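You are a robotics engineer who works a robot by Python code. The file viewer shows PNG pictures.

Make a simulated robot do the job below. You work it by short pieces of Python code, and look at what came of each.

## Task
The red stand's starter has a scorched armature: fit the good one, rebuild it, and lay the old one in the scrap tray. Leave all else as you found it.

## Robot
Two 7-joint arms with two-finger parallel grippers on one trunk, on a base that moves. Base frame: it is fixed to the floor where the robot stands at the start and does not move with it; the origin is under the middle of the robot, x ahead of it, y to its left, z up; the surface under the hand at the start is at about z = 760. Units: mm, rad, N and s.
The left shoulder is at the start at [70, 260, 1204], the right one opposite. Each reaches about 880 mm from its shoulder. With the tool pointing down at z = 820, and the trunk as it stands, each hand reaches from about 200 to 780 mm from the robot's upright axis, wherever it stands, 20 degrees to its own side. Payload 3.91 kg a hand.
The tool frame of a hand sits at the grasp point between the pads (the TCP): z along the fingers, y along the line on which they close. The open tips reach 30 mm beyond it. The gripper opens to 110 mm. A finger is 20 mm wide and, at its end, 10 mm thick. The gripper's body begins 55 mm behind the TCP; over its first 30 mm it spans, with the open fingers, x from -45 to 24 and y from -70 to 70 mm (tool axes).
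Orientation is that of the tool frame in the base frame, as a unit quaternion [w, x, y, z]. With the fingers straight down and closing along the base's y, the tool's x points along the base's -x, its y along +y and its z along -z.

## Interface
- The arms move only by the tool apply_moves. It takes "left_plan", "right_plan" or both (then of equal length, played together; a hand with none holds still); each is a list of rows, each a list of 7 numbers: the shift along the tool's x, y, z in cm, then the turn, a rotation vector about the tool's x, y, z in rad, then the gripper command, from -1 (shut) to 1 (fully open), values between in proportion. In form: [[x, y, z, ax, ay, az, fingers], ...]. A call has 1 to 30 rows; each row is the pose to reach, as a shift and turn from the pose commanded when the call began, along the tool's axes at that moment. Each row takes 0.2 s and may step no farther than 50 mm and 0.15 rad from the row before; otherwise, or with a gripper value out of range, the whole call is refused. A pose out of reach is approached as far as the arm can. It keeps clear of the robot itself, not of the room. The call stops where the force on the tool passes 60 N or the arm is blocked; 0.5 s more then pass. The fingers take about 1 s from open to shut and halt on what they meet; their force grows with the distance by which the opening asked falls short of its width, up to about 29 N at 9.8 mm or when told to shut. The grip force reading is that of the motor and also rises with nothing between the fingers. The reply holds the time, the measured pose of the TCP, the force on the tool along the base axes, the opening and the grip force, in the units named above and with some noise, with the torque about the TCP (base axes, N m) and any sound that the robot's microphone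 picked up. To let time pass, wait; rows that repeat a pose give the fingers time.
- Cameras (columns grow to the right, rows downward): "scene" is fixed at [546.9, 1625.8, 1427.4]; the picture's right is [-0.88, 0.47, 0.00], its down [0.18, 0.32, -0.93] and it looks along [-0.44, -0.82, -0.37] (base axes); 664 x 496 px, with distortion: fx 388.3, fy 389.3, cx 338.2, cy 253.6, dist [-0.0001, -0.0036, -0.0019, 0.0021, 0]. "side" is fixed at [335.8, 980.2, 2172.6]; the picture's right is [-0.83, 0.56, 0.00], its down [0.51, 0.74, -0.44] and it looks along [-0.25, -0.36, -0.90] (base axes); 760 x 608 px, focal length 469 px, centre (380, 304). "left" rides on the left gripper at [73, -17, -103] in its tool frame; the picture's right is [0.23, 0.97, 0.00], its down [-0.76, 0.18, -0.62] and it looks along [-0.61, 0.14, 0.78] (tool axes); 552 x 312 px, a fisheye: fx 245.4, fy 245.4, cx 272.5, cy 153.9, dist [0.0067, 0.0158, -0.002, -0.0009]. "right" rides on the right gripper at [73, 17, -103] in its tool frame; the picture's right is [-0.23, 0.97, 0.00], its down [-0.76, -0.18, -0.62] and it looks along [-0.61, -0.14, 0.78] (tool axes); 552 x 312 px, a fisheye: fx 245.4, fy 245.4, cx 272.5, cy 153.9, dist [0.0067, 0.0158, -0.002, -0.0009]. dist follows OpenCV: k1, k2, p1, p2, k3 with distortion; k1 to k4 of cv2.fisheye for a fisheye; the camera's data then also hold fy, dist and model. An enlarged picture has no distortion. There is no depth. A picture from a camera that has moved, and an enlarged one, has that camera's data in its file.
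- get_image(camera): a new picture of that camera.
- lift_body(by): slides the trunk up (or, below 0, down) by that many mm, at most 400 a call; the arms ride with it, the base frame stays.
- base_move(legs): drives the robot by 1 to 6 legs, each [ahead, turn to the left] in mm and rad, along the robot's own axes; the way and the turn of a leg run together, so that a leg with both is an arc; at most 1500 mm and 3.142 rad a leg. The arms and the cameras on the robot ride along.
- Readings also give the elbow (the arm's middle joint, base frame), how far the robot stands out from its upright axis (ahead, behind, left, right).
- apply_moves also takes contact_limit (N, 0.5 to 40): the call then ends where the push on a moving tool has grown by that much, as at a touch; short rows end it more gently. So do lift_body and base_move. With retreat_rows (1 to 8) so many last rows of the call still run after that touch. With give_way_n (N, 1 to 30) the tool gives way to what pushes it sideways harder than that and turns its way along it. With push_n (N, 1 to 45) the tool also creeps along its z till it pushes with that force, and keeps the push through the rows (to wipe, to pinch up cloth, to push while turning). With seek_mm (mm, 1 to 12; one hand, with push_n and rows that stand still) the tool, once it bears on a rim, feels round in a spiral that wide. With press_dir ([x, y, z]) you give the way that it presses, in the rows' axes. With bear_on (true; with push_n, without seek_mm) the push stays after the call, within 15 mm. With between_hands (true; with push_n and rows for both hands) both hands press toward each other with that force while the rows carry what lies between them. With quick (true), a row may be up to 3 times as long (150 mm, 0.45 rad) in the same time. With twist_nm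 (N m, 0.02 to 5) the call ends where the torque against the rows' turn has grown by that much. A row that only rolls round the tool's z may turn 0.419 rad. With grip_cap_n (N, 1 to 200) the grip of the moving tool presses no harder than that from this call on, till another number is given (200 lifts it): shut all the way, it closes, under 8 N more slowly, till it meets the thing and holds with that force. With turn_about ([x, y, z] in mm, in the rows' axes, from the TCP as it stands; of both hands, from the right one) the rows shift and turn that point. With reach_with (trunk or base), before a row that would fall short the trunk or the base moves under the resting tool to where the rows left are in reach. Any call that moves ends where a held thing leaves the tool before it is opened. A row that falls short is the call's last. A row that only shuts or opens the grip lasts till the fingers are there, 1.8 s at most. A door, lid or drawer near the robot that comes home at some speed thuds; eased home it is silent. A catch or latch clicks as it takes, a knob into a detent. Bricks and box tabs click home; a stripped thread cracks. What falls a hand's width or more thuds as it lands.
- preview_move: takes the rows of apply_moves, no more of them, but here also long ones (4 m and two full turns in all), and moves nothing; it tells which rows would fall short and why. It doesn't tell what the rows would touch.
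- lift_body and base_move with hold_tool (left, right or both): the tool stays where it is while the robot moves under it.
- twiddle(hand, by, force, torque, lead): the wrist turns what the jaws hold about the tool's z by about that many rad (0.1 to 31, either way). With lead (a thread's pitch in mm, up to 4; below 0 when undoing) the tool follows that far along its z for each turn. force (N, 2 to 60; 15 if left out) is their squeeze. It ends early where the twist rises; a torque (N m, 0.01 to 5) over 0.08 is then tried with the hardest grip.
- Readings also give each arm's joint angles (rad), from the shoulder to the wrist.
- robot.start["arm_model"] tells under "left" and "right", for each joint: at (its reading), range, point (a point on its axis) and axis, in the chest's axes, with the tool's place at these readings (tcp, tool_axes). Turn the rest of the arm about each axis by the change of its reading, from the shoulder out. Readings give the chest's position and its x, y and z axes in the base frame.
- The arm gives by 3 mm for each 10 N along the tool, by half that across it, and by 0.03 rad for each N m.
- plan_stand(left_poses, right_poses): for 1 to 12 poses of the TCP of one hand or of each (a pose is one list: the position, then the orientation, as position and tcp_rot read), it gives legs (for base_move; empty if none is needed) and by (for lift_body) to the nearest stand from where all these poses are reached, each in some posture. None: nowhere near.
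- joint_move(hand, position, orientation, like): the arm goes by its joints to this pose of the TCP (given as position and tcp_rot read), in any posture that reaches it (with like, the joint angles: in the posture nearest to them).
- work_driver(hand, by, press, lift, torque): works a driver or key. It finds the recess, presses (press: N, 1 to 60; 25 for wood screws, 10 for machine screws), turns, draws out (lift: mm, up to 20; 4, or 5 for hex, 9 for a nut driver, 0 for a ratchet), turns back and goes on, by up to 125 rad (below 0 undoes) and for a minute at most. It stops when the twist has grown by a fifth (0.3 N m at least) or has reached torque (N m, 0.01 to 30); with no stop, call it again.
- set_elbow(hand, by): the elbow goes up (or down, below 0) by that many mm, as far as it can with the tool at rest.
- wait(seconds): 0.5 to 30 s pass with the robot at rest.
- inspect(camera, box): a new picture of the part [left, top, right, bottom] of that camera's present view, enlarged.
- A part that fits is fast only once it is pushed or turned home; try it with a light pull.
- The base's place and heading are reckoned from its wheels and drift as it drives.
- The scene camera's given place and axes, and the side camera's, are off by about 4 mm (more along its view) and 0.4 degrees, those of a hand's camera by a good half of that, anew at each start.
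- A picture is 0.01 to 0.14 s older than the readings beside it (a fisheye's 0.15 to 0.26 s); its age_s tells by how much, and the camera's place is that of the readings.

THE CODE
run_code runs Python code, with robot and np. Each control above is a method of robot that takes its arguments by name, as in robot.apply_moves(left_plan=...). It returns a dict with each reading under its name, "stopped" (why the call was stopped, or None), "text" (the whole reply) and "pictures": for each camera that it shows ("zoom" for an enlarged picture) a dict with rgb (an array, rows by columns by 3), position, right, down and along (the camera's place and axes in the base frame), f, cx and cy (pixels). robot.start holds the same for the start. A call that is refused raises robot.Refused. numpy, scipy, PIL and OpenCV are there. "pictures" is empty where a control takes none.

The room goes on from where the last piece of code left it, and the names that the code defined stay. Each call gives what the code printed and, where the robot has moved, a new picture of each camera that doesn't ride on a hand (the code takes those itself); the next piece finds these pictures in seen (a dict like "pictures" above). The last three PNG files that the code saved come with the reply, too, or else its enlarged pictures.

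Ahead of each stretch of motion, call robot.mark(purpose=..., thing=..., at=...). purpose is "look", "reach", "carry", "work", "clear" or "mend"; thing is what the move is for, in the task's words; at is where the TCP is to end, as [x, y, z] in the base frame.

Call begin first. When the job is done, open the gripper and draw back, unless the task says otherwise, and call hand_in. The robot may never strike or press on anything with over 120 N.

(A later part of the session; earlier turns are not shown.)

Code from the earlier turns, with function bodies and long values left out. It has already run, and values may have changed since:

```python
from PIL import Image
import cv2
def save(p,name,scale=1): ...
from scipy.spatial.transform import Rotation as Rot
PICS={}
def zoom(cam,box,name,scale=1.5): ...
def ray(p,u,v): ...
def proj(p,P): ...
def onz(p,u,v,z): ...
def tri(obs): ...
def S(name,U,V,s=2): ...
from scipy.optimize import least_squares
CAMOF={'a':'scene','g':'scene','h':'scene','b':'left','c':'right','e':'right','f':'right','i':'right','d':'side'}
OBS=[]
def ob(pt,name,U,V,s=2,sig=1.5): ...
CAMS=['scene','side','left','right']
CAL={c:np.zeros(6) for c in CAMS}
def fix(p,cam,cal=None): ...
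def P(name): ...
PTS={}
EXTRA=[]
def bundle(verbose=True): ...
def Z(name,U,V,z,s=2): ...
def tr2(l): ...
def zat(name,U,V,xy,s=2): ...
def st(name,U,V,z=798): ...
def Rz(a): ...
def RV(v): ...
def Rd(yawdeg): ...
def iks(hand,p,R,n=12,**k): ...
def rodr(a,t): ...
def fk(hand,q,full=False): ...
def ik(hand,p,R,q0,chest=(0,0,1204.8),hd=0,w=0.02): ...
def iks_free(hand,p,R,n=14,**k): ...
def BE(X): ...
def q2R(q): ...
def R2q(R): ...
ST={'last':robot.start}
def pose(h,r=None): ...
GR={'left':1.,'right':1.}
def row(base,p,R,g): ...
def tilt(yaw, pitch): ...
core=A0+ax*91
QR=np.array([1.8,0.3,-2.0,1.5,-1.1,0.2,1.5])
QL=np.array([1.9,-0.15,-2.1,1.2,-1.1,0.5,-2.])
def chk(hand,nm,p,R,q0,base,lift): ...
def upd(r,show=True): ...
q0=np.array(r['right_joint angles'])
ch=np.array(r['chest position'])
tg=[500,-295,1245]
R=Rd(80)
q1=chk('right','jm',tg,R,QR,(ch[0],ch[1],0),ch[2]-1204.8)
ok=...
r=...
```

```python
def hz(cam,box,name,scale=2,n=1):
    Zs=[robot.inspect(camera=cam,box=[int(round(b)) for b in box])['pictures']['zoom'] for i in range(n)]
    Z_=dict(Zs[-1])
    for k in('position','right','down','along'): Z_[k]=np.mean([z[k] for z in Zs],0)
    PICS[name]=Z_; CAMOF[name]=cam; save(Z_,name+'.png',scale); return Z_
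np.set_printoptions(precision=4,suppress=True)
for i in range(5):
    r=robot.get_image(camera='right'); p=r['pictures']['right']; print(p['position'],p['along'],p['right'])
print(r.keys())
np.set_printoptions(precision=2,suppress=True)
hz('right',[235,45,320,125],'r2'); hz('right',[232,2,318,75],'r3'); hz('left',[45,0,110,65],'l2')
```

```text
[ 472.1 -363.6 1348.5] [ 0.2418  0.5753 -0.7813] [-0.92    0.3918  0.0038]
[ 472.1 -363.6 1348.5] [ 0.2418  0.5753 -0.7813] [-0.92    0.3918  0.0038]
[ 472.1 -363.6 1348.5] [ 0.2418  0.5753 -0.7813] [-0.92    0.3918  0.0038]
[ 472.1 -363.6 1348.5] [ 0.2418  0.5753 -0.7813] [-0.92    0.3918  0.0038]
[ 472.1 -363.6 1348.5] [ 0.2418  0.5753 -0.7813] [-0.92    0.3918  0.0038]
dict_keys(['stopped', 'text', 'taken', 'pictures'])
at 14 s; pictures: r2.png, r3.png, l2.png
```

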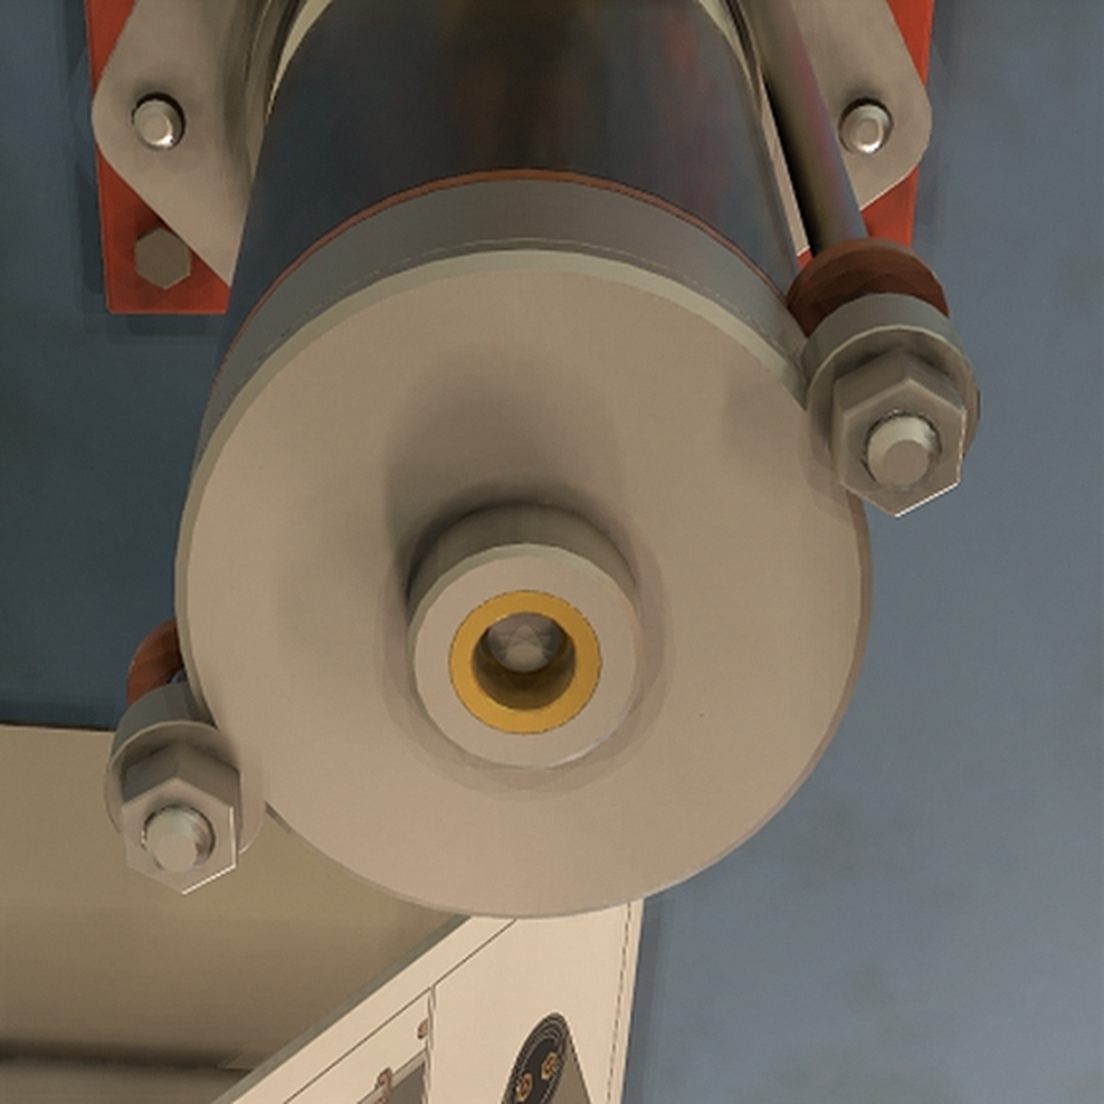

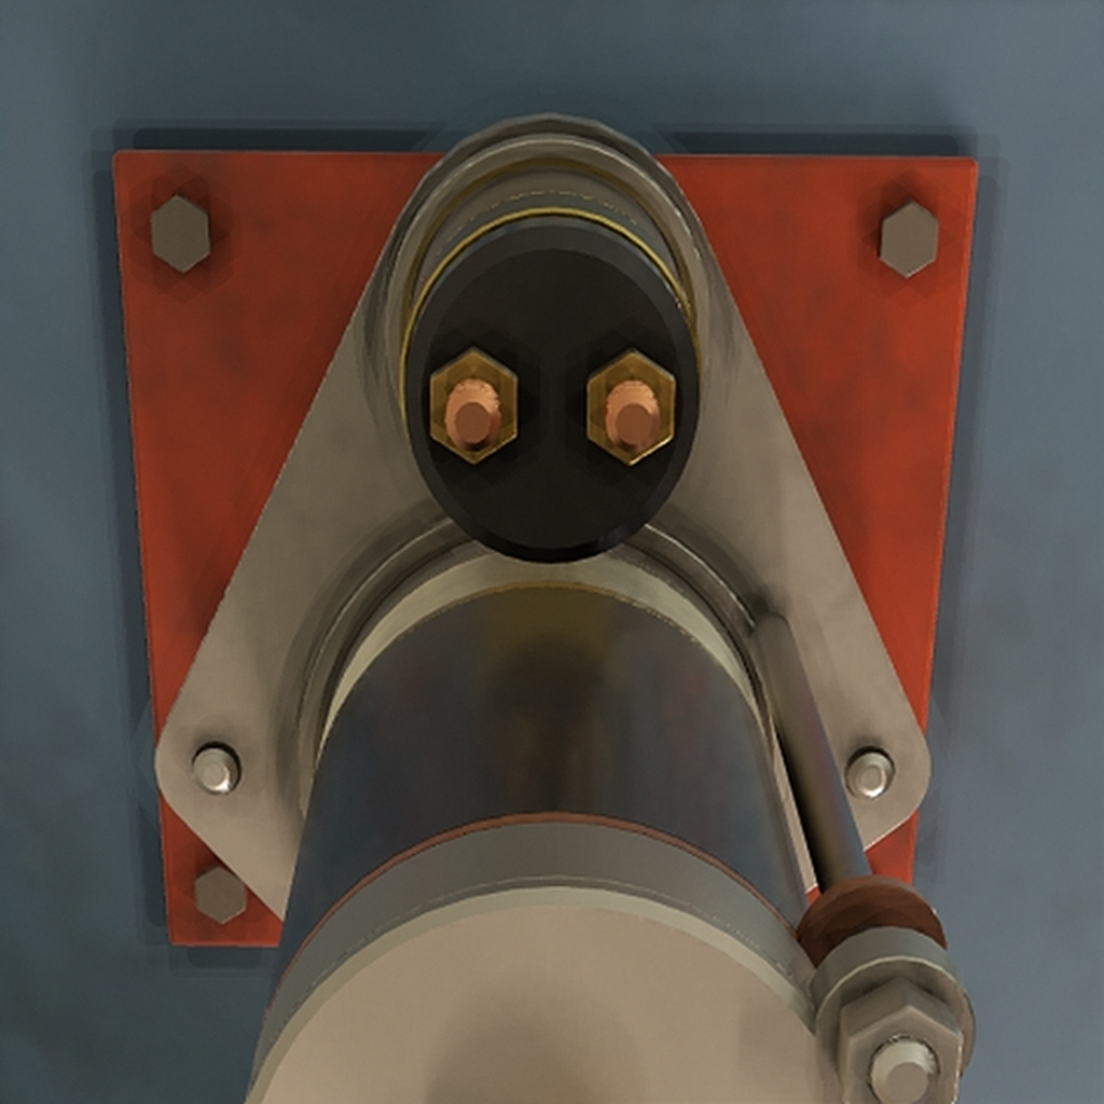

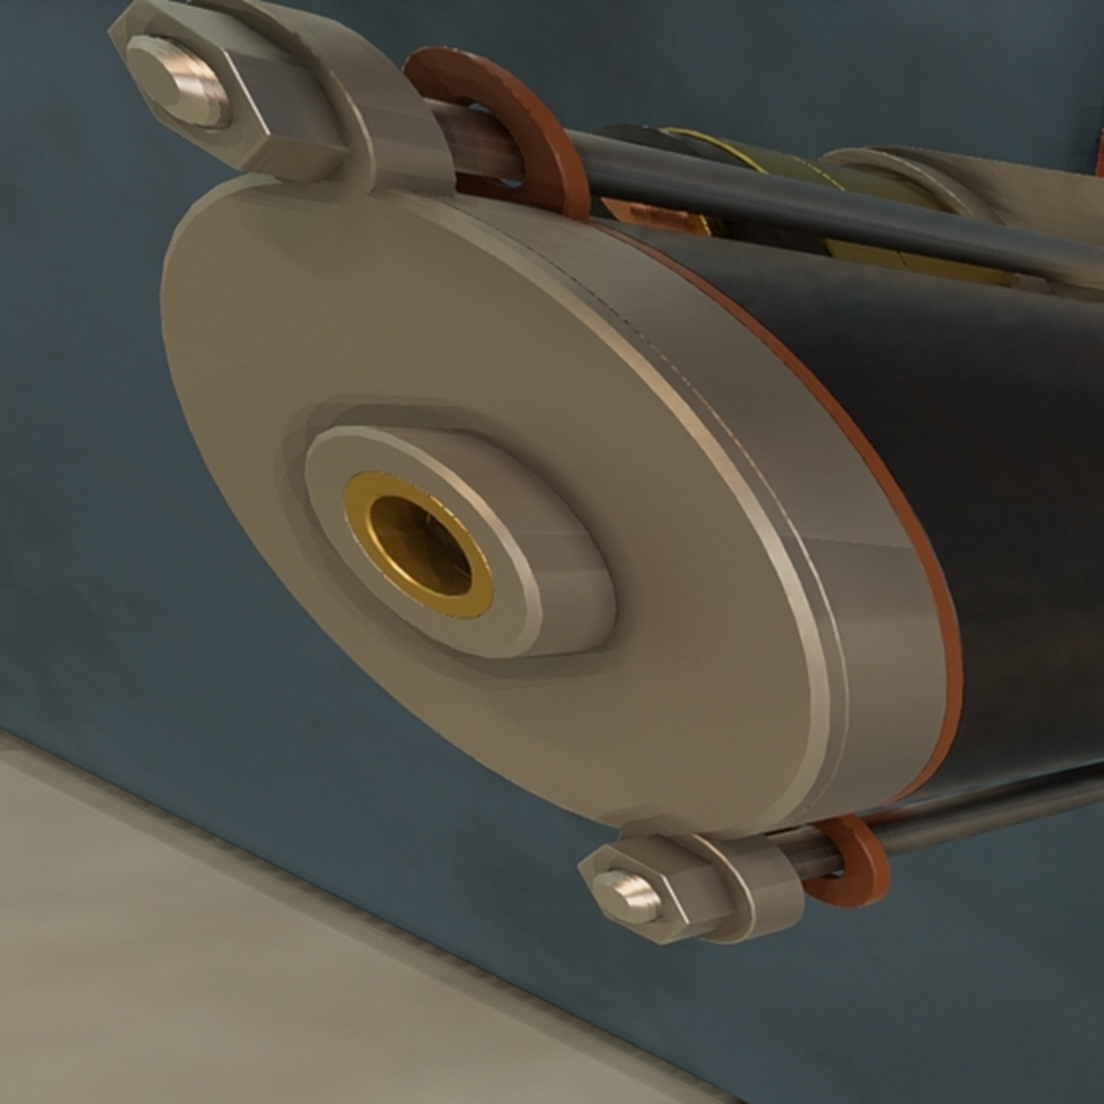

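```python
OLD=set('abcdefghi')
CAL['drift']=np.zeros(6)
def fixn(nm,cal=None):
    cal=CAL if cal is None else cal
    q=fix(PICS[nm],CAMOF[nm],cal)
    if nm in OLD or CAMOF[nm] in('scene','side'):
        x=cal['drift']; R=RV(x[3:]); c=np.array([110,0,1204.])
        q['position']=R@(q['position']-c)+c+x[:3]
        for k in('right','down','along'): q[k]=R@q[k]
    return q
def P(name): return fixn(name)
GRP={}
def bundle(verbose=True,only=None):
    names=sorted({o[0] for o in OBS if sum(1 for q in OBS if q[0]==o[0])>1})
    obs=[o for o in OBS if o[0] in names]; K=CAMS+['drift']; n0=6*len(K)
    grps=sorted({(CAMOF[o[1]],)+tuple(np.round(PICS[o[1]]['position'],1)) for o in obs if CAMOF[o[1]] in('left','right')}); gi={g:i for i,g in enumerate(grps)}
    n1=n0+3*len(names)
    x0=np.concatenate([CAL[c] for c in K]+[PTS[n] if n in PTS else tri([(P(o[1]),o[2],o[3]) for o in obs if o[0]==n])[0] for n in names]+[np.zeros(6*len(grps))])
    def unpack(x): return {c:x[6*i:6*i+6] for i,c in enumerate(K)},{n:x[n0+3*i:n0+3+3*i] for i,n in enumerate(names)}
    bypic={}
    for j,o in enumerate(obs): bypic.setdefault(o[1],[]).append(j)
    def res(x):
        cal,pts=unpack(x); out=np.zeros((len(obs),2))
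        for nm,js in bypic.items():
            p=fixn(nm,cal); g=(CAMOF[nm],)+tuple(np.round(PICS[nm]['position'],1))
            if g in gi: p=fix(p,'g',{'g':x[n1+6*gi[g]:n1+6*gi[g]+6]})
            X=np.array([pts[obs[j][0]] for j in js]); dist=np.linalg.norm(X-p['position'],axis=1)
            s=np.hypot([obs[j][4] for j in js],p['f']*0.12/dist)
            out[js]=(proj(p,X)-[obs[j][2:4] for j in js])/s[:,None]
        out=list(out.ravel())
        for c in CAMS:
            k=1 if c in('scene','side') else .55
            out+=list(cal[c][:3]/(np.array([4,4,6])*k))+list(cal[c][3:]/(np.radians(.4)*k))
        out+=list(cal['drift']/[3,3,.5,.001,.001,.01])
        out+=list((x[n1:].reshape(-1,6)/[.3,.3,.3,.001,.001,.001]).ravel())
        for fn in EXTRA: out+=list(np.atleast_1d(fn(pts,cal)))
        return np.array(out)
    s=least_squares(res,x0,x_scale='jac',loss='soft_l1',f_scale=2.5,max_nfev=25)
    cal,pts=unpack(s.x); CAL.update(cal); PTS.update(pts)
    C=np.linalg.inv(s.jac.T@s.jac); sd=np.sqrt(np.diag(C))
    if verbose:
        for i,c in enumerate(K): print(c,cal[c][:3],np.degrees(cal[c][3:]),'sd',sd[6*i:6*i+3],np.degrees(sd[6*i+3:6*i+6]))
        for i,n in enumerate(names):
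            if only is None or n in only: print(n,pts[n],sd[n0+3*i:n0+3+3*i])
        r=res(s.x)[:2*len(obs)].reshape(-1,2)
        print('rms',np.sqrt((r**2).mean()),[(o[0],o[1],rr.round(1).tolist()) for o,rr in zip(obs,r) if abs(rr).max()>2.5])
for a_ in [('boss','r2',525,661),('near','r2',903,463),('far','r2',178,851),('pinN','r2',868,131),('pinF','r2',154,127),('bBL','r2',163,259),('bBR','r3',181,237),('bFR','r3',909,241),('near','l2',148,73),('boss','l2',419,545),('far','l2',613,896),('tN','i',481,671),('tF','i',432,799),('tN','r3',630,424),('tF','r3',470,422)]: ob(*a_)
EXTRA.append(lambda p,c:[(p['tN'][2]-p['tF'][2])/.2]+list((p['boss'][:2]-(p['near'][:2]+p['far'][:2])/2)/.3))
bundle()
for k,UV in dict(near=[(906,375),(963,411),(959,484),(896,516),(838,479),(843,405)],far=[(176,776),(233,810),(237,862),(185,893),(128,862),(124,806)]).items():
    X=np.array([Z('r2',*uv,PTS[k][2]-3.5) for uv in UV]); c=X.mean(0); d=X-c
    print(k,c,np.linalg.norm(d,axis=1),np.degrees(np.arctan2(d[:,1],d[:,0]))%60)
```

```text
scene [2.13 1.64 8.97] [-0.05  0.17  0.02] sd [3.3  3.43 5.18] [0.11 0.1  0.1 ]
side [ 0.15  0.47 -2.96] [-0.18 -0.02 -0.03] sd [3.23 3.22 3.95] [0.11 0.1  0.14]
left [-0.21  0.58  5.59] [-0.15  0.04  0.3 ] sd [1.32 1.41 1.92] [0.11 0.14 0.16]
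right [-0.38  1.28 -3.12] [-0.07 -0.2  -0.22] sd [0.96 1.4  1.83] [0.08 0.11 0.1 ]
drift [1.93 0.8  0.12] [-0.01 -0.01  0.18] sd [0.87 1.29 0.44] [0.05 0.05 0.13]
bBL [ 599.99 -225.47  766.75] [1.2  1.09 2.83]
bBR [ 553.93 -332.35  766.67] [1.11 1.05 2.83]
bFL [ 478.   -172.62  766.76] [1.05 1.07 2.82]
bFR [ 432.18 -280.03  766.78] [0.97 0.99 2.83]
blkBL [ 413.35 -656.93  816.93] [1.47 1.81 3.32]
blkBR [ 385.86 -721.01  816.9 ] [1.61 2.03 3.37]
blkFL [ 348.83 -628.55  816.98] [1.41 1.72 3.31]
blkFR [ 321.73 -693.21  816.97] [1.57 1.95 3.35]
boss [ 521.49 -238.88 1048.84] [0.95 0.89 2.29]
crBL [ 440.87 -433.73  768.74] [1.18 1.69 3.16]
crFL [ 358.99 -396.    768.23] [1.14 1.89 3.18]
far [ 566.22 -233.58 1048.89] [1.03 0.92 2.29]
hole [ 367.41 -674.93  816.95] [1.51 1.86 3.33]
near [ 476.55 -244.35 1049.01] [0.9  0.87 2.29]
pinF [ 575.41 -262.15  839.82] [1.11 1.   2.64]
pinN [ 467.92 -215.95  839.85] [0.96 0.96 2.63]
pinion [ 306.46 -412.68  796.9 ] [1.24 3.16 3.29]
stub [ 470.27 -484.18  799.05] [1.27 1.39 3.38]
tF [ 505.01 -306.44  926.14] [1.   0.94 2.76]
tN [ 484.67 -297.55  926.13] [0.96 0.93 2.76]
rms 0.8759755800212243 [('boss', 'b', [2.8, 0.6]), ('crFL', 'b', [-3.6, -2.4])]
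near [ 476.29 -244.55 1045.51] [7.36 7.15 7.7  7.58 7.26 7.68] [7.85 7.55 4.78 8.14 6.44 3.31]
far [ 566.21 -233.7  1045.39] [7.37 6.95 7.15 7.39 7.14 7.2 ] [7.25 4.11 8.61 7.28 5.46 6.43]
at 14 s; pictures: none, as the robot has not moved
```

```python
from scipy.spatial.transform import Slerp
from scipy.interpolate import PchipInterpolator
def gw(w): return float(np.clip(2*w/110-1,-1,1))
def mkpath(start,wps,g0,step=36,rstep=.125,nmin=2,round_=25):
    # wps: list of (p,R,g); corners are rounded, speed eased at both ends
    Ps=[start[0]]+[np.array(w[0],float) for w in wps]; Rs=[start[1]]+[w[1] for w in wps]; Gs=[g0]+[w[2] for w in wps]
    L=[max(np.linalg.norm(Ps[i+1]-Ps[i])/step,Rot.from_matrix(Rs[i].T@Rs[i+1]).magnitude()/rstep,1e-3) for i in range(len(wps))]
    T=np.concatenate([[0],np.cumsum(L)]); sl=Slerp(T,Rot.from_matrix(np.array(Rs))); Ps=np.array(Ps)
    n=max(nmin,int(np.ceil(T[-1]+(1.0 if T[-1]>1 else 0))))
    v=np.ones(n); 
    if n>2: v[0]=v[-1]=.5
    ts=np.cumsum(v)/v.sum()*T[-1]; out=[]
    lin=lambda t:np.array([np.interp(t,T,Ps[:,k]) for k in range(3)])
    for t in ts:
        t=min(t,T[-1]); h=min(round_/step,t,T[-1]-t)
        p=np.mean([lin(t+h*u) for u in np.linspace(-1,1,9)],0)
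        out.append((p,sl(t).as_matrix(),float(np.interp(t,T,Gs))))
    return out
def rows_of(h,wps,start=None,**k):
    start=start or pose(h); return [row(start,*w) for w in mkpath(start,wps,GR[h],**k)]
def go(h,wps,step=36,rstep=.125,nmin=2,round_=25,start=None,hold=0,show=True,pre=True,**kw):
    rows=rows_of(h,wps,start,step=step,rstep=rstep,nmin=nmin,round_=round_); rows+= [rows[-1]]*hold
    assert len(rows)<=30,len(rows)
    if pre:
        pv=robot.preview_move(**{h+'_plan':rows})['text']
        if 'every row is in reach' not in pv: print('PREVIEW',pv); raise RuntimeError('not in reach')
    r=robot.apply_moves(**{h+'_plan':rows},**kw); GR[h]=rows[-1][6]; ST['last']=r
    if show: brief(r,h)
    return r
def brief(r,h):
    p,R=pose(h,r); yaw=np.degrees(np.arctan2(-R[1,0],-R[0,0]))
    known=('left_','right_','trunk travel','stands out','chest','time','robot x')
    print(h,p,'z',np.round(R[:,2],3).tolist(),'yaw %.1f'%yaw,'F',r[h+'_ft_force'],'T',r[h+'_ft_torque'],'w',r[h+'_grip_width'],'gf',r[h+'_gripper_force'],'q',np.round(r[h+'_joint angles'],2).tolist(),'t',r['time'])
    ex_=' | '.join(l for l in r['text'].split('\n') if not l.startswith(known))
    if ex_ or r['stopped']: print('   >>',r['stopped'],ex_)
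def look(cam,X,half,name,scale=2):
    r=robot.get_image(camera=cam); p=fix(r['pictures'][cam],cam); u,v=proj(p,X)[0]; H,W=p['rgb'].shape[:2]
    return hz(cam,[max(0,u-half),max(0,v-half),min(W,u+half),min(H,v+half)],name,scale)
N=PTS['near']
robot.mark(purpose='reach',thing="the starter's near nut",at=[476.5,-244.4,1067.5])
r=go('right',[([N[0],N[1],1105],Rd(66.4),gw(30))])
look('right',N+[20,5,5],60,'r4'); 
r=robot.get_image(camera='right'); save(r['pictures']['right'],'full.png',2)
```

```text
right [ 476.9 -242.9 1104.7] z [-0.001, 0.002, -1.0] yaw 66.3 F [-0.1, 0.0, 0.5] T [-0.04, -0.02, 0.0] w 30.5 gf 0.1 q [2.3, 0.19, -1.98, 2.02, -1.02, 0.54, 1.84] t 15.3
   >> None right joints allow a turn about the tool's z of: [1.222, -4.887]
at 15 s; pictures: scene, side, r4.png, full.png
```

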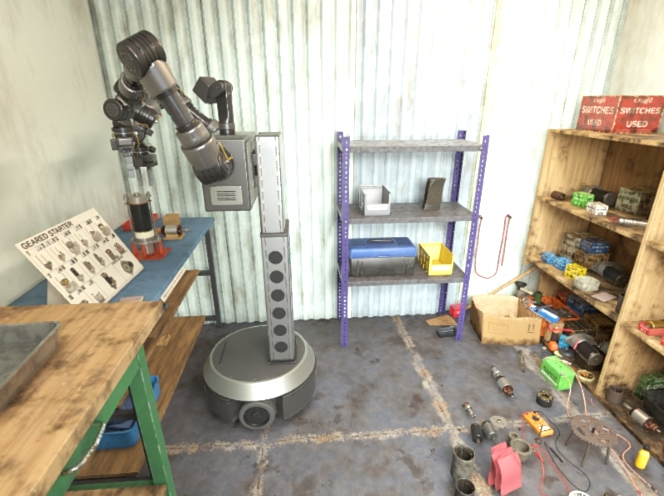

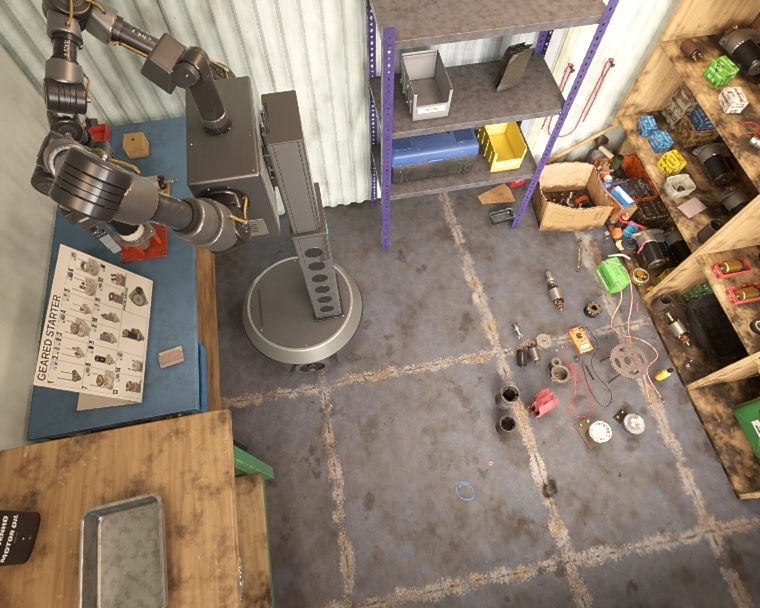

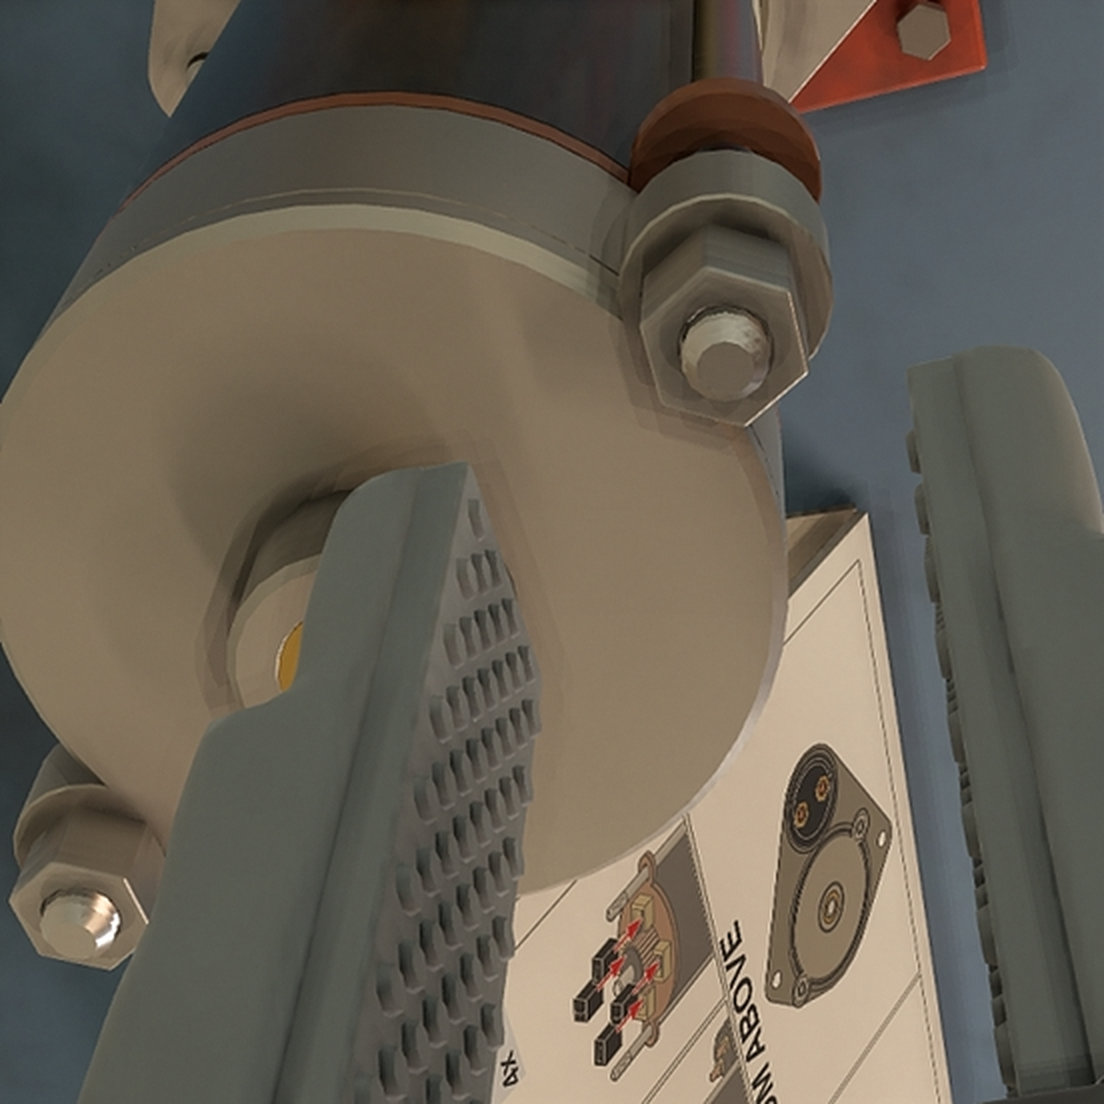

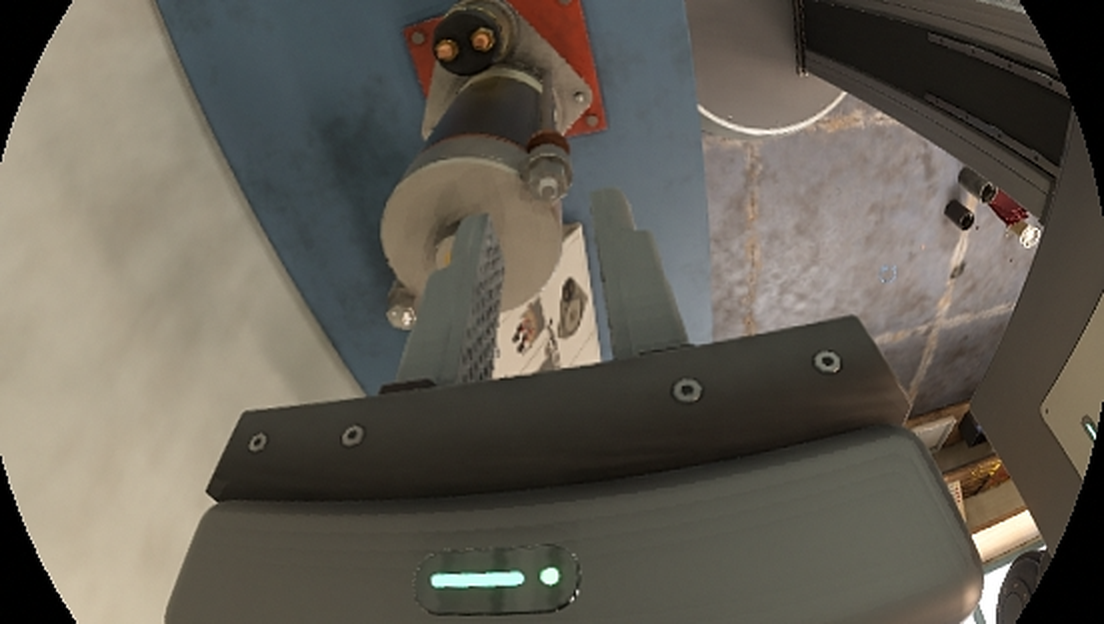

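```python
for a_ in [('near','r4',727,371),('far','r4',80,935),('bFL','r4',923,31)]: ob(*a_)
bundle(only=['near','far','boss','bFL'])
p,R=pose('right')
def intool(name,U,V,hand,zt=None,xt=None,r=None):
    p,R=pose(hand,r); o,d=ray(P(name),(U+.5)/2-.5,(V+.5)/2-.5); o=R.T@(o-p); d=R.T@d
    return o+d*((zt-o[2])/d[2] if zt is not None else (xt-o[0])/d[0])
print(intool('r4',468,464,'right',zt=30),intool('r4',909,367,'right',zt=30))
def overlay(name,segs,out,scale=2):
    im=np.array(Image.fromarray(PICS[name]['rgb']).resize((PICS[name]['rgb'].shape[1]*scale,PICS[name]['rgb'].shape[0]*scale),Image.LANCZOS)); p_=P(name)
    for s in segs:
        uv=(proj(p_,np.array(s))+.5)*scale-.5
        cv2.polylines(im,[np.round(uv*16).astype(np.int32)],False,(0,255,0),1,cv2.LINE_AA,4)
    Image.fromarray(im).save(out)
def fingers(h,r=None):
    r=r or ST['last']; p,R=pose(h,r); w=r[h+'_grip_width']/2; segs=[]
    for s in(-1,1):
        segs.append([p+R@np.array(v) for v in[(10,s*w,0),(10,s*w,30),(-10,s*w,30),(-10,s*w,0)]])
        segs.append([p+R@np.array(v) for v in[(10,s*w,30),(10,s*(w+10),30),(-10,s*(w+10),30),(-10,s*w,30)]])
    return segs
look('scene',N+[10,0,20],20,'s3'); overlay('s3',fingers('right'),'s3.png')
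look('left',N+[10,0,20],45,'l3'); overlay('l3',fingers('right'),'l3.png')
overlay('r4',fingers('right'),'r4o.png')
```

```text
scene [3.3  1.61 8.85] [-0.05  0.14 -0.02] sd [3.3  3.41 4.84] [0.11 0.1  0.1 ]
side [ 0.23  0.51 -2.82] [-0.16 -0.01 -0.07] sd [3.22 3.19 3.83] [0.11 0.1  0.14]
left [0.04 0.49 5.87] [-0.14  0.03  0.29] sd [1.25 1.41 1.88] [0.11 0.14 0.16]
right [-0.82  1.55 -2.92] [-0.08 -0.14 -0.25] sd [0.84 1.4  1.8 ] [0.07 0.1  0.09]
drift [1.8  1.21 0.12] [-0.03  0.    0.15] sd [0.84 1.24 0.42] [0.05 0.05 0.13]
bFL [ 477.76 -172.74  766.29] [0.99 0.95 2.67]
boss [ 521.44 -238.79 1048.51] [0.91 0.84 2.2 ]
far [ 566.21 -233.51 1048.55] [0.97 0.86 2.2 ]
near [ 476.44 -244.21 1048.69] [0.87 0.82 2.2 ]
rms 0.8677304771770393 [('boss', 'b', [2.7, 0.7]), ('crFL', 'b', [-3.6, -2.4])]
[ 10.8 -17.   30. ] [11.13 15.33 30.  ]
at 15 s; pictures: s3.png, l3.png, r4o.png
```

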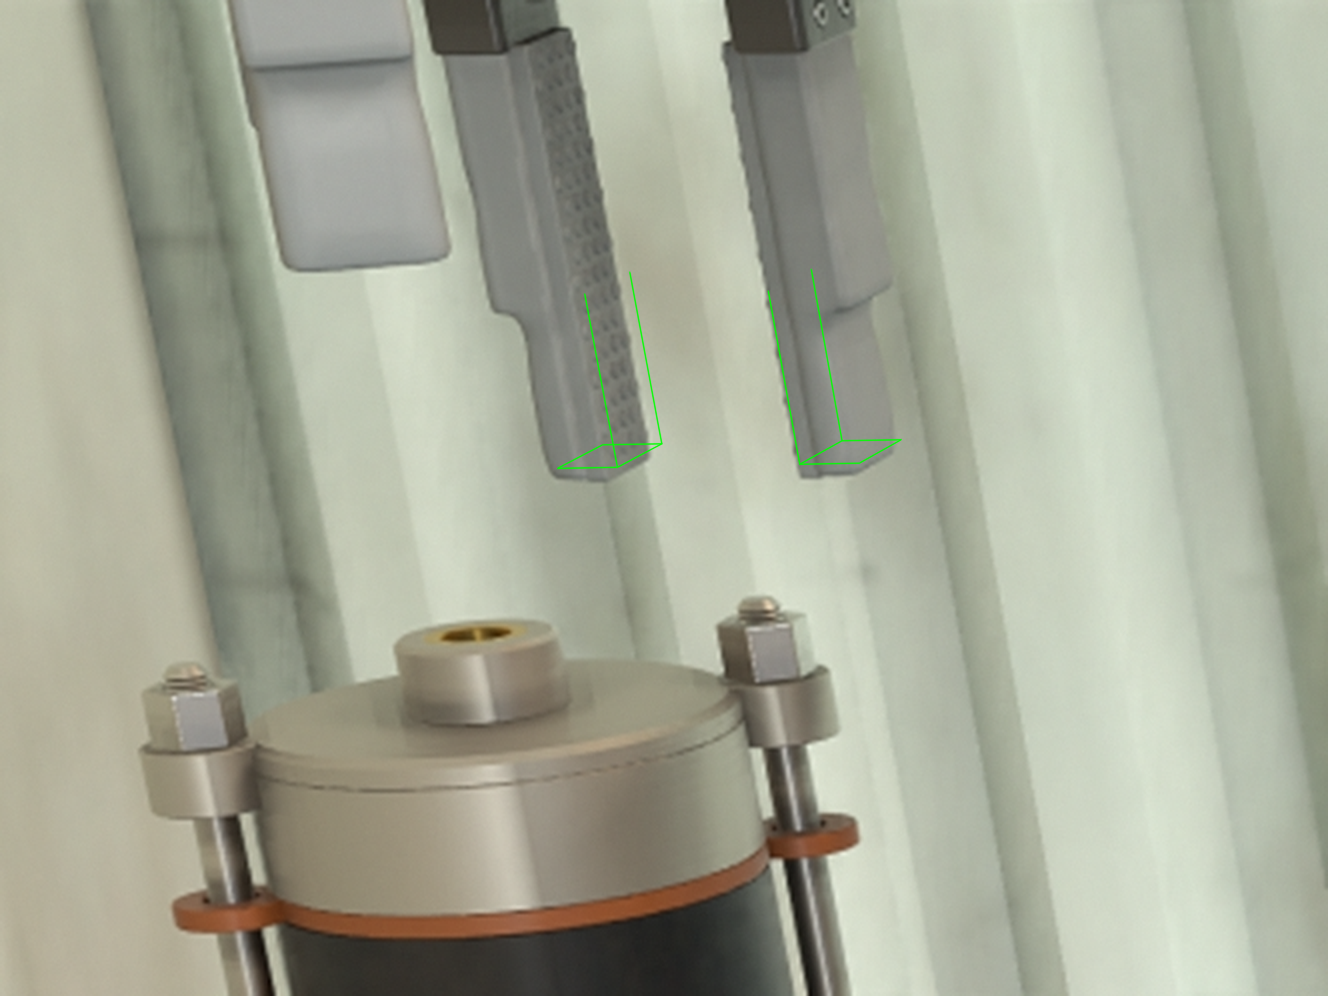

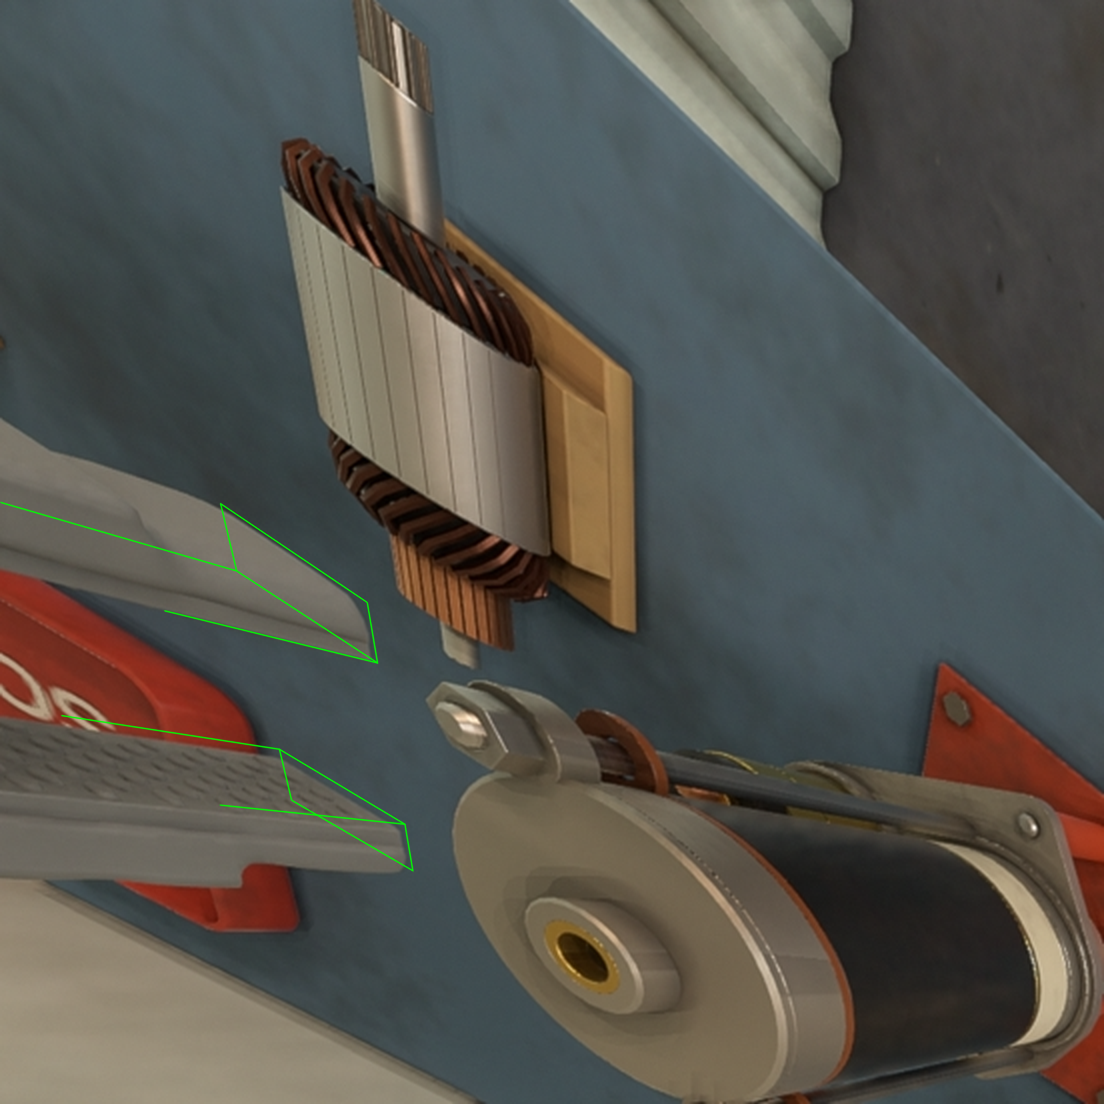

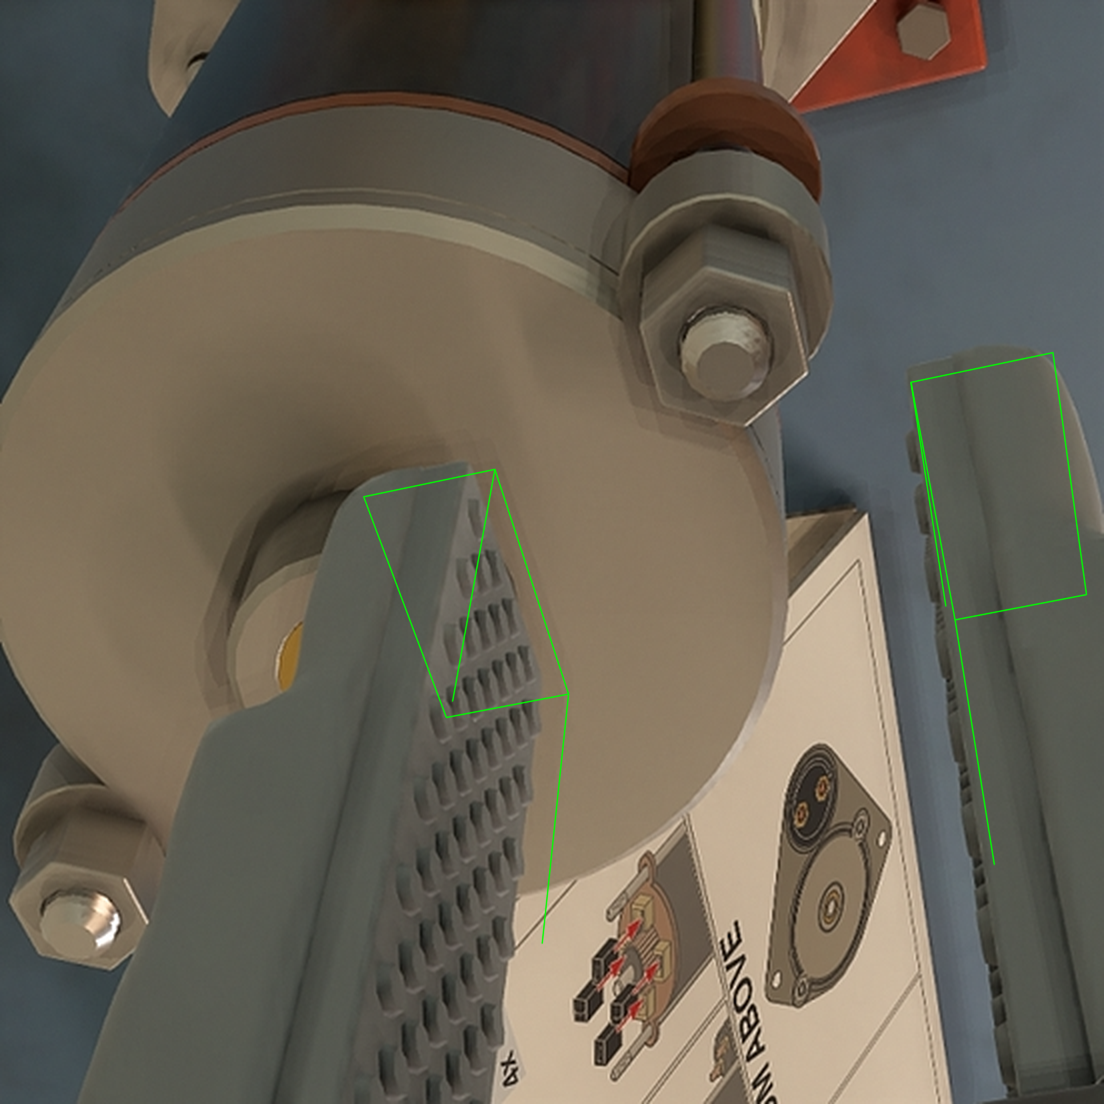

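```python
pr,Rr=pose('right'); hw=ST['last']['right_grip_width']/2+.8
FO=[('r4',(10,-hw,30),468,464),('r4',(10,hw,30),909,367),('s3',(-10,-hw,30),607,481),('s3',(-10,hw,30),803,477),('l3',(-10,hw,30),370,657),('l3',(-10,-hw,30),400,826)]
FO=[(nm,pr+Rr@np.array(v),(U+.5)/2-.5,(V+.5)/2-.5) for nm,v,U,V in FO]
def fres(pts,cal):
    out=[]
    for nm,X,u,v in FO:
        p_=fixn(nm,cal); s=p_['f']*(.35 if CAMOF[nm]!='scene' else .5)/np.linalg.norm(X-p_['position']); out+=list((proj(p_,X)[0]-[u,v])/s)
    return out
EXTRA.append(fres)
for a_ in [('near','s3',758,600),('far','s3',184,666),('boss','s3',476,635)]: ob(*a_)
bundle(only=['near','far','boss','bFL','hole']); print(np.array(fres(PTS,CAL)))
N=PTS['near']
for nm,U,V in [('nut top L',717,626),('nut top R',806,617),('nut bot R',814,671),('ear top R',829,674),('ear bot R',839,729)]: print(nm,zat('s3',U,V,N))
```

```text
scene [4.18 0.98 8.97] [-0.02  0.11 -0.06] sd [3.12 3.31 4.39] [0.1  0.09 0.09]
side [ 0.22  0.93 -3.13] [-0.14 -0.   -0.11] sd [3.2  3.14 3.68] [0.1  0.1  0.13]
left [1.65 1.12 5.8 ] [-0.13 -0.    0.3 ] sd [0.99 0.89 0.72] [0.1  0.12 0.14]
right [ 0.05  2.57 -3.84] [-0.08 -0.08 -0.25] sd [0.34 0.33 0.72] [0.07 0.09 0.09]
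drift [0.93 0.72 0.42] [-0.04 -0.01  0.13] sd [0.68 1.05 0.42] [0.05 0.05 0.13]
bFL [ 476.88 -171.8   768.42] [0.5  0.61 0.89]
boss [ 520.67 -237.9  1050.16] [0.27 0.41 0.37]
far [ 565.39 -232.65 1050.28] [0.31 0.42 0.36]
hole [ 366.66 -674.14  818.84] [1.29 1.44 1.36]
near [ 475.74 -243.33 1050.36] [0.25 0.38 0.35]
rms 0.864506259087116 [('crFL', 'b', [-3.7, -2.4])]
[ 0.66 -0.98 -0.63  0.23  0.74 -1.75 -0.86 -1.43  0.67 -0.61  0.01  0.48]
nut top L (np.float64(1046.5), 7.3)
nut top R (np.float64(1046.7), -6.9)
nut bot R (np.float64(1037.1), -6.6)
ear top R (np.float64(1036.4), -8.9)
ear bot R (np.float64(1026.5), -8.9)
at 15 s; pictures: none, as the robot has not moved
```

```python
N=PTS['near'].copy(); F_=PTS['far'].copy()
r=go('right',[([N[0],N[1],1068.6],Rd(66.4),gw(22))],step=16)
def grip(h,g,hold=1,**kw):
    r=robot.apply_moves(**{h+'_plan':[[0,0,0,0,0,0,g]]*hold},**kw); GR[h]=g; ST['last']=r; brief(r,h); return r
if r['stopped'] is None and abs(r['right_ft_force'][2])<3:
    r=grip('right',-1)
look('scene',N+[10,0,5],12,'s4'); look('right',N,35,'r5')
```

```text
right [ 475.1 -245.1 1068.6] z [-0.003, 0.001, -1.0] yaw 66.3 F [0.2, -0.2, -0.6] T [-0.02, 0.01, 0.01] w 26.5 gf 0.0 q [2.24, 0.18, -2.01, 2.05, -1.0, 0.45, 1.86] t 16.8
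   >> None right joints allow a turn about the tool's z of: [1.047, -4.887]
right [ 475.9 -244.  1069.1] z [-0.004, 0.002, -1.0] yaw 66.5 F [-1.8, 0.7, -0.9] T [-0.02, 0.06, 0.0] w 13.9 gf 29.0 q [2.24, 0.18, -2.01, 2.05, -1.0, 0.45, 1.86] t 17.4
   >> None right joints allow a turn about the tool's z of: [1.047, -4.887]
at 17 s; pictures: scene, side, s4.png, r5.png
```

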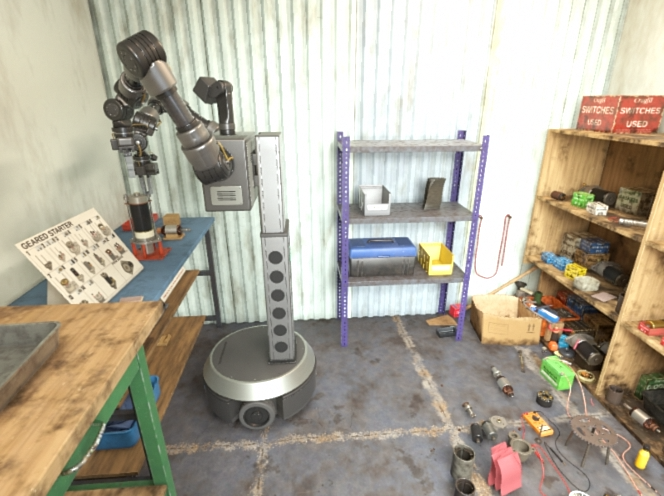

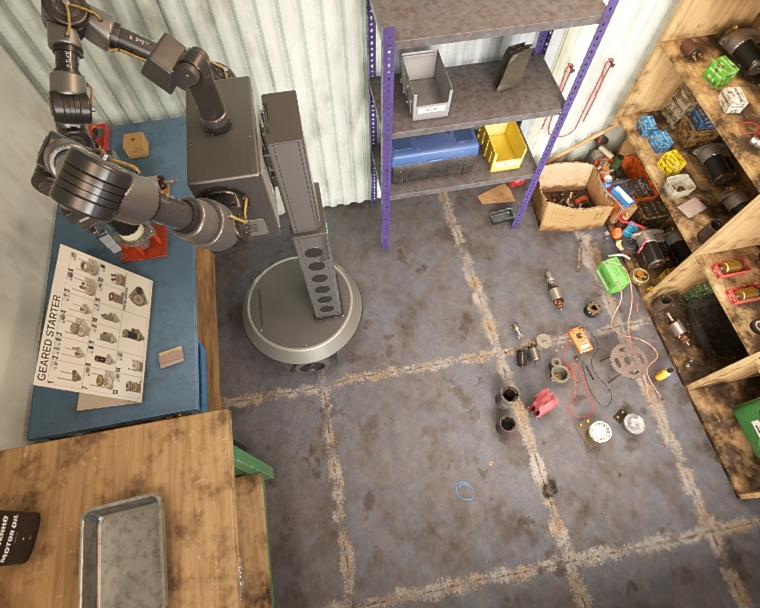

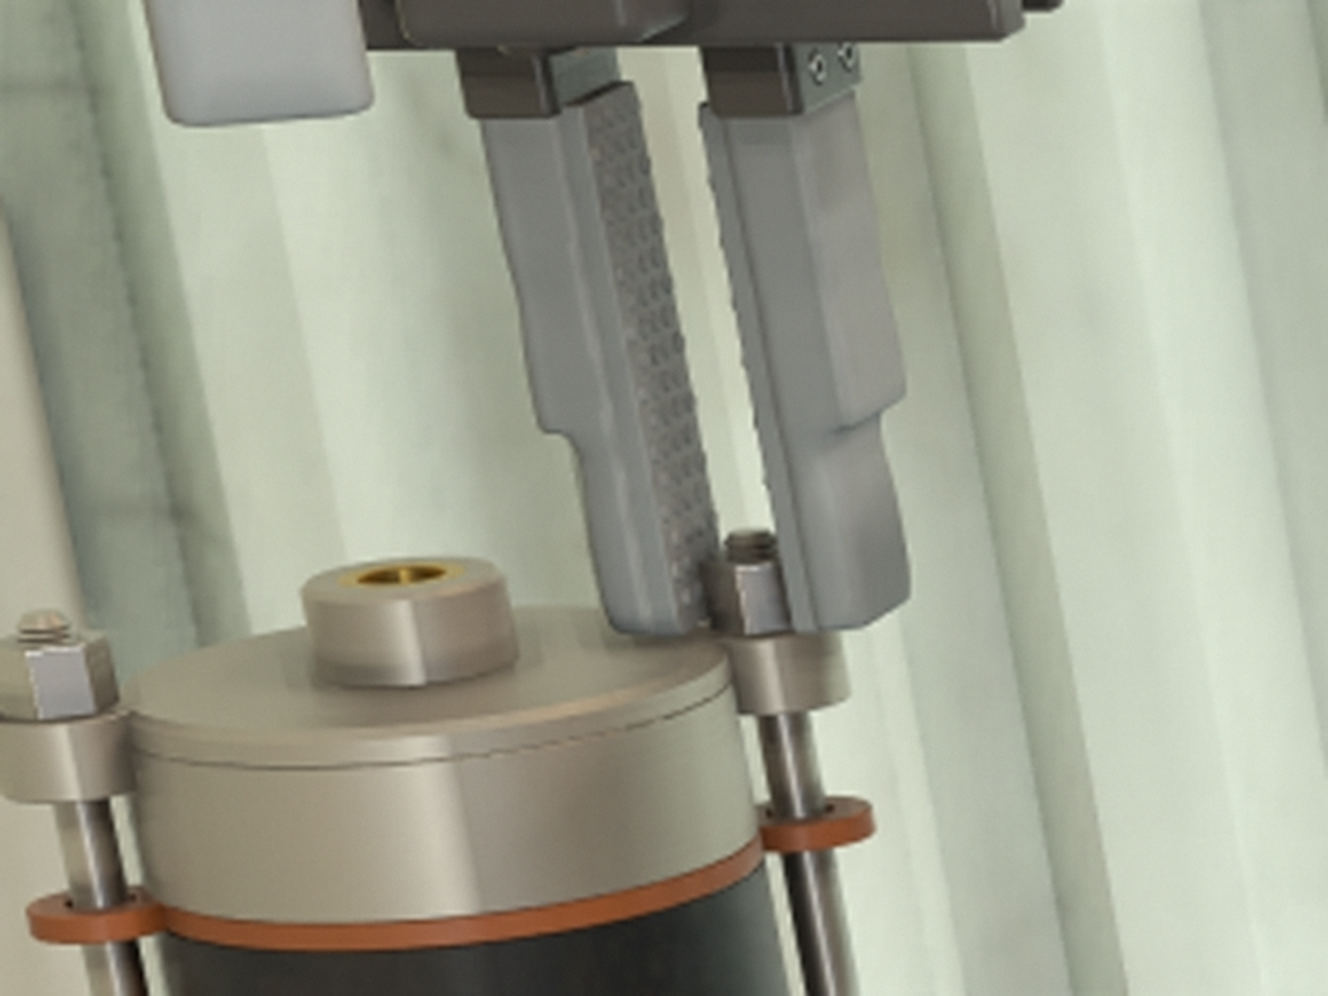

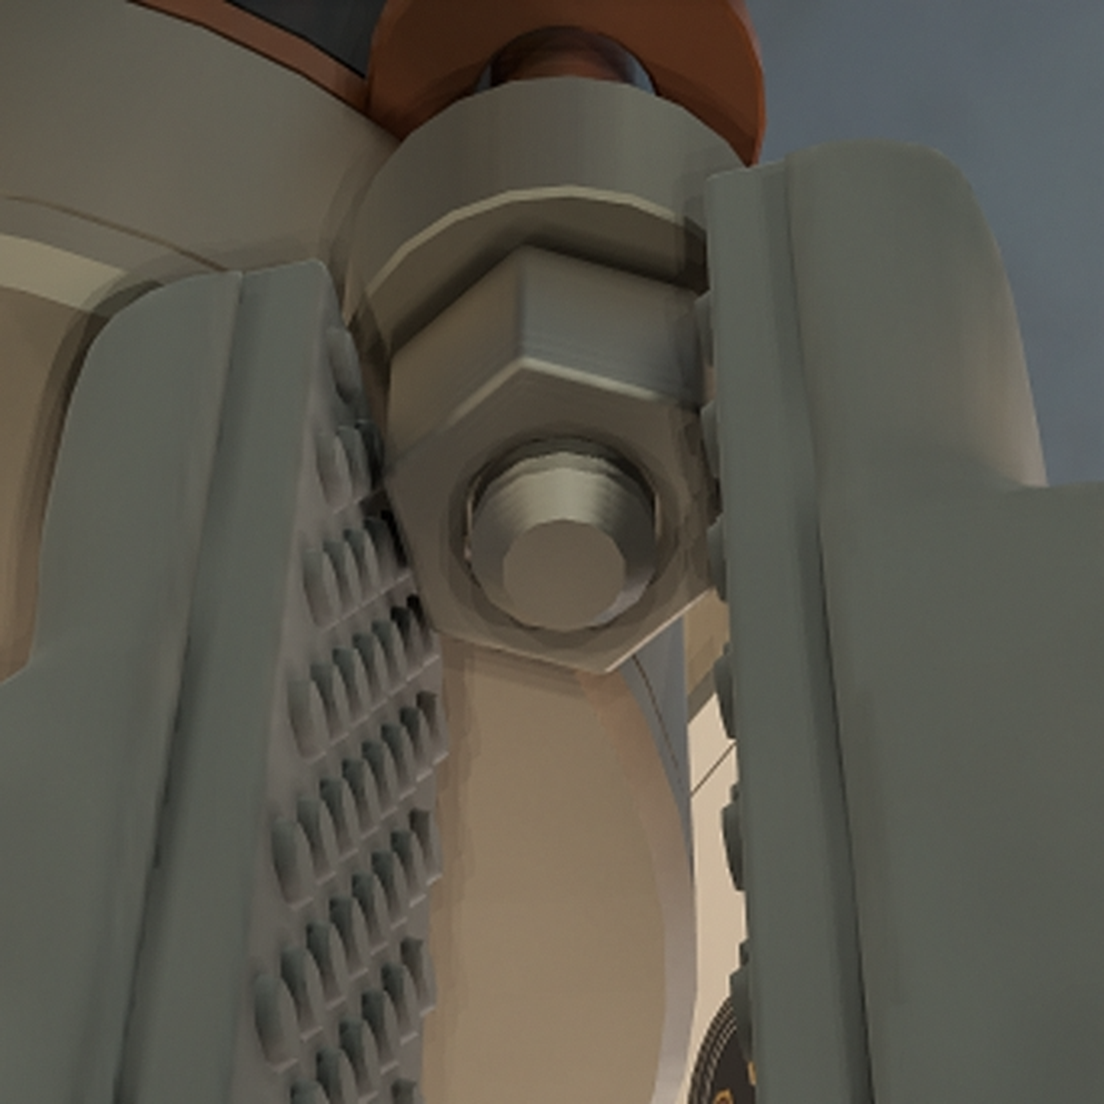

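```python
ob('near','r5',564,574)
robot.mark(purpose='work',thing="the near nut",at=[475.7,-243.3,1083])
r=robot.twiddle(hand='right',by=-31,force=25,torque=0.6,lead=-1.25); ST['last']=r; brief(r,'right')
look('scene',N+[10,0,5],12,'s5'); look('right',N,35,'r6')
```

```text
right [ 474.8 -244.  1072.6] z [-0.004, -0.001, -1.0] yaw -33.2 F [-0.1, 0.0, -1.0] T [0.03, -0.03, -0.02] w 22.9 gf 0.0 q [2.02, 0.24, -1.69, 2.02, -1.37, 0.39, -2.74] t 87.0
   >> None fingers rolled: -20.246 | strokes: 7
at 87 s; pictures: scene, side, s5.png, r6.png
```

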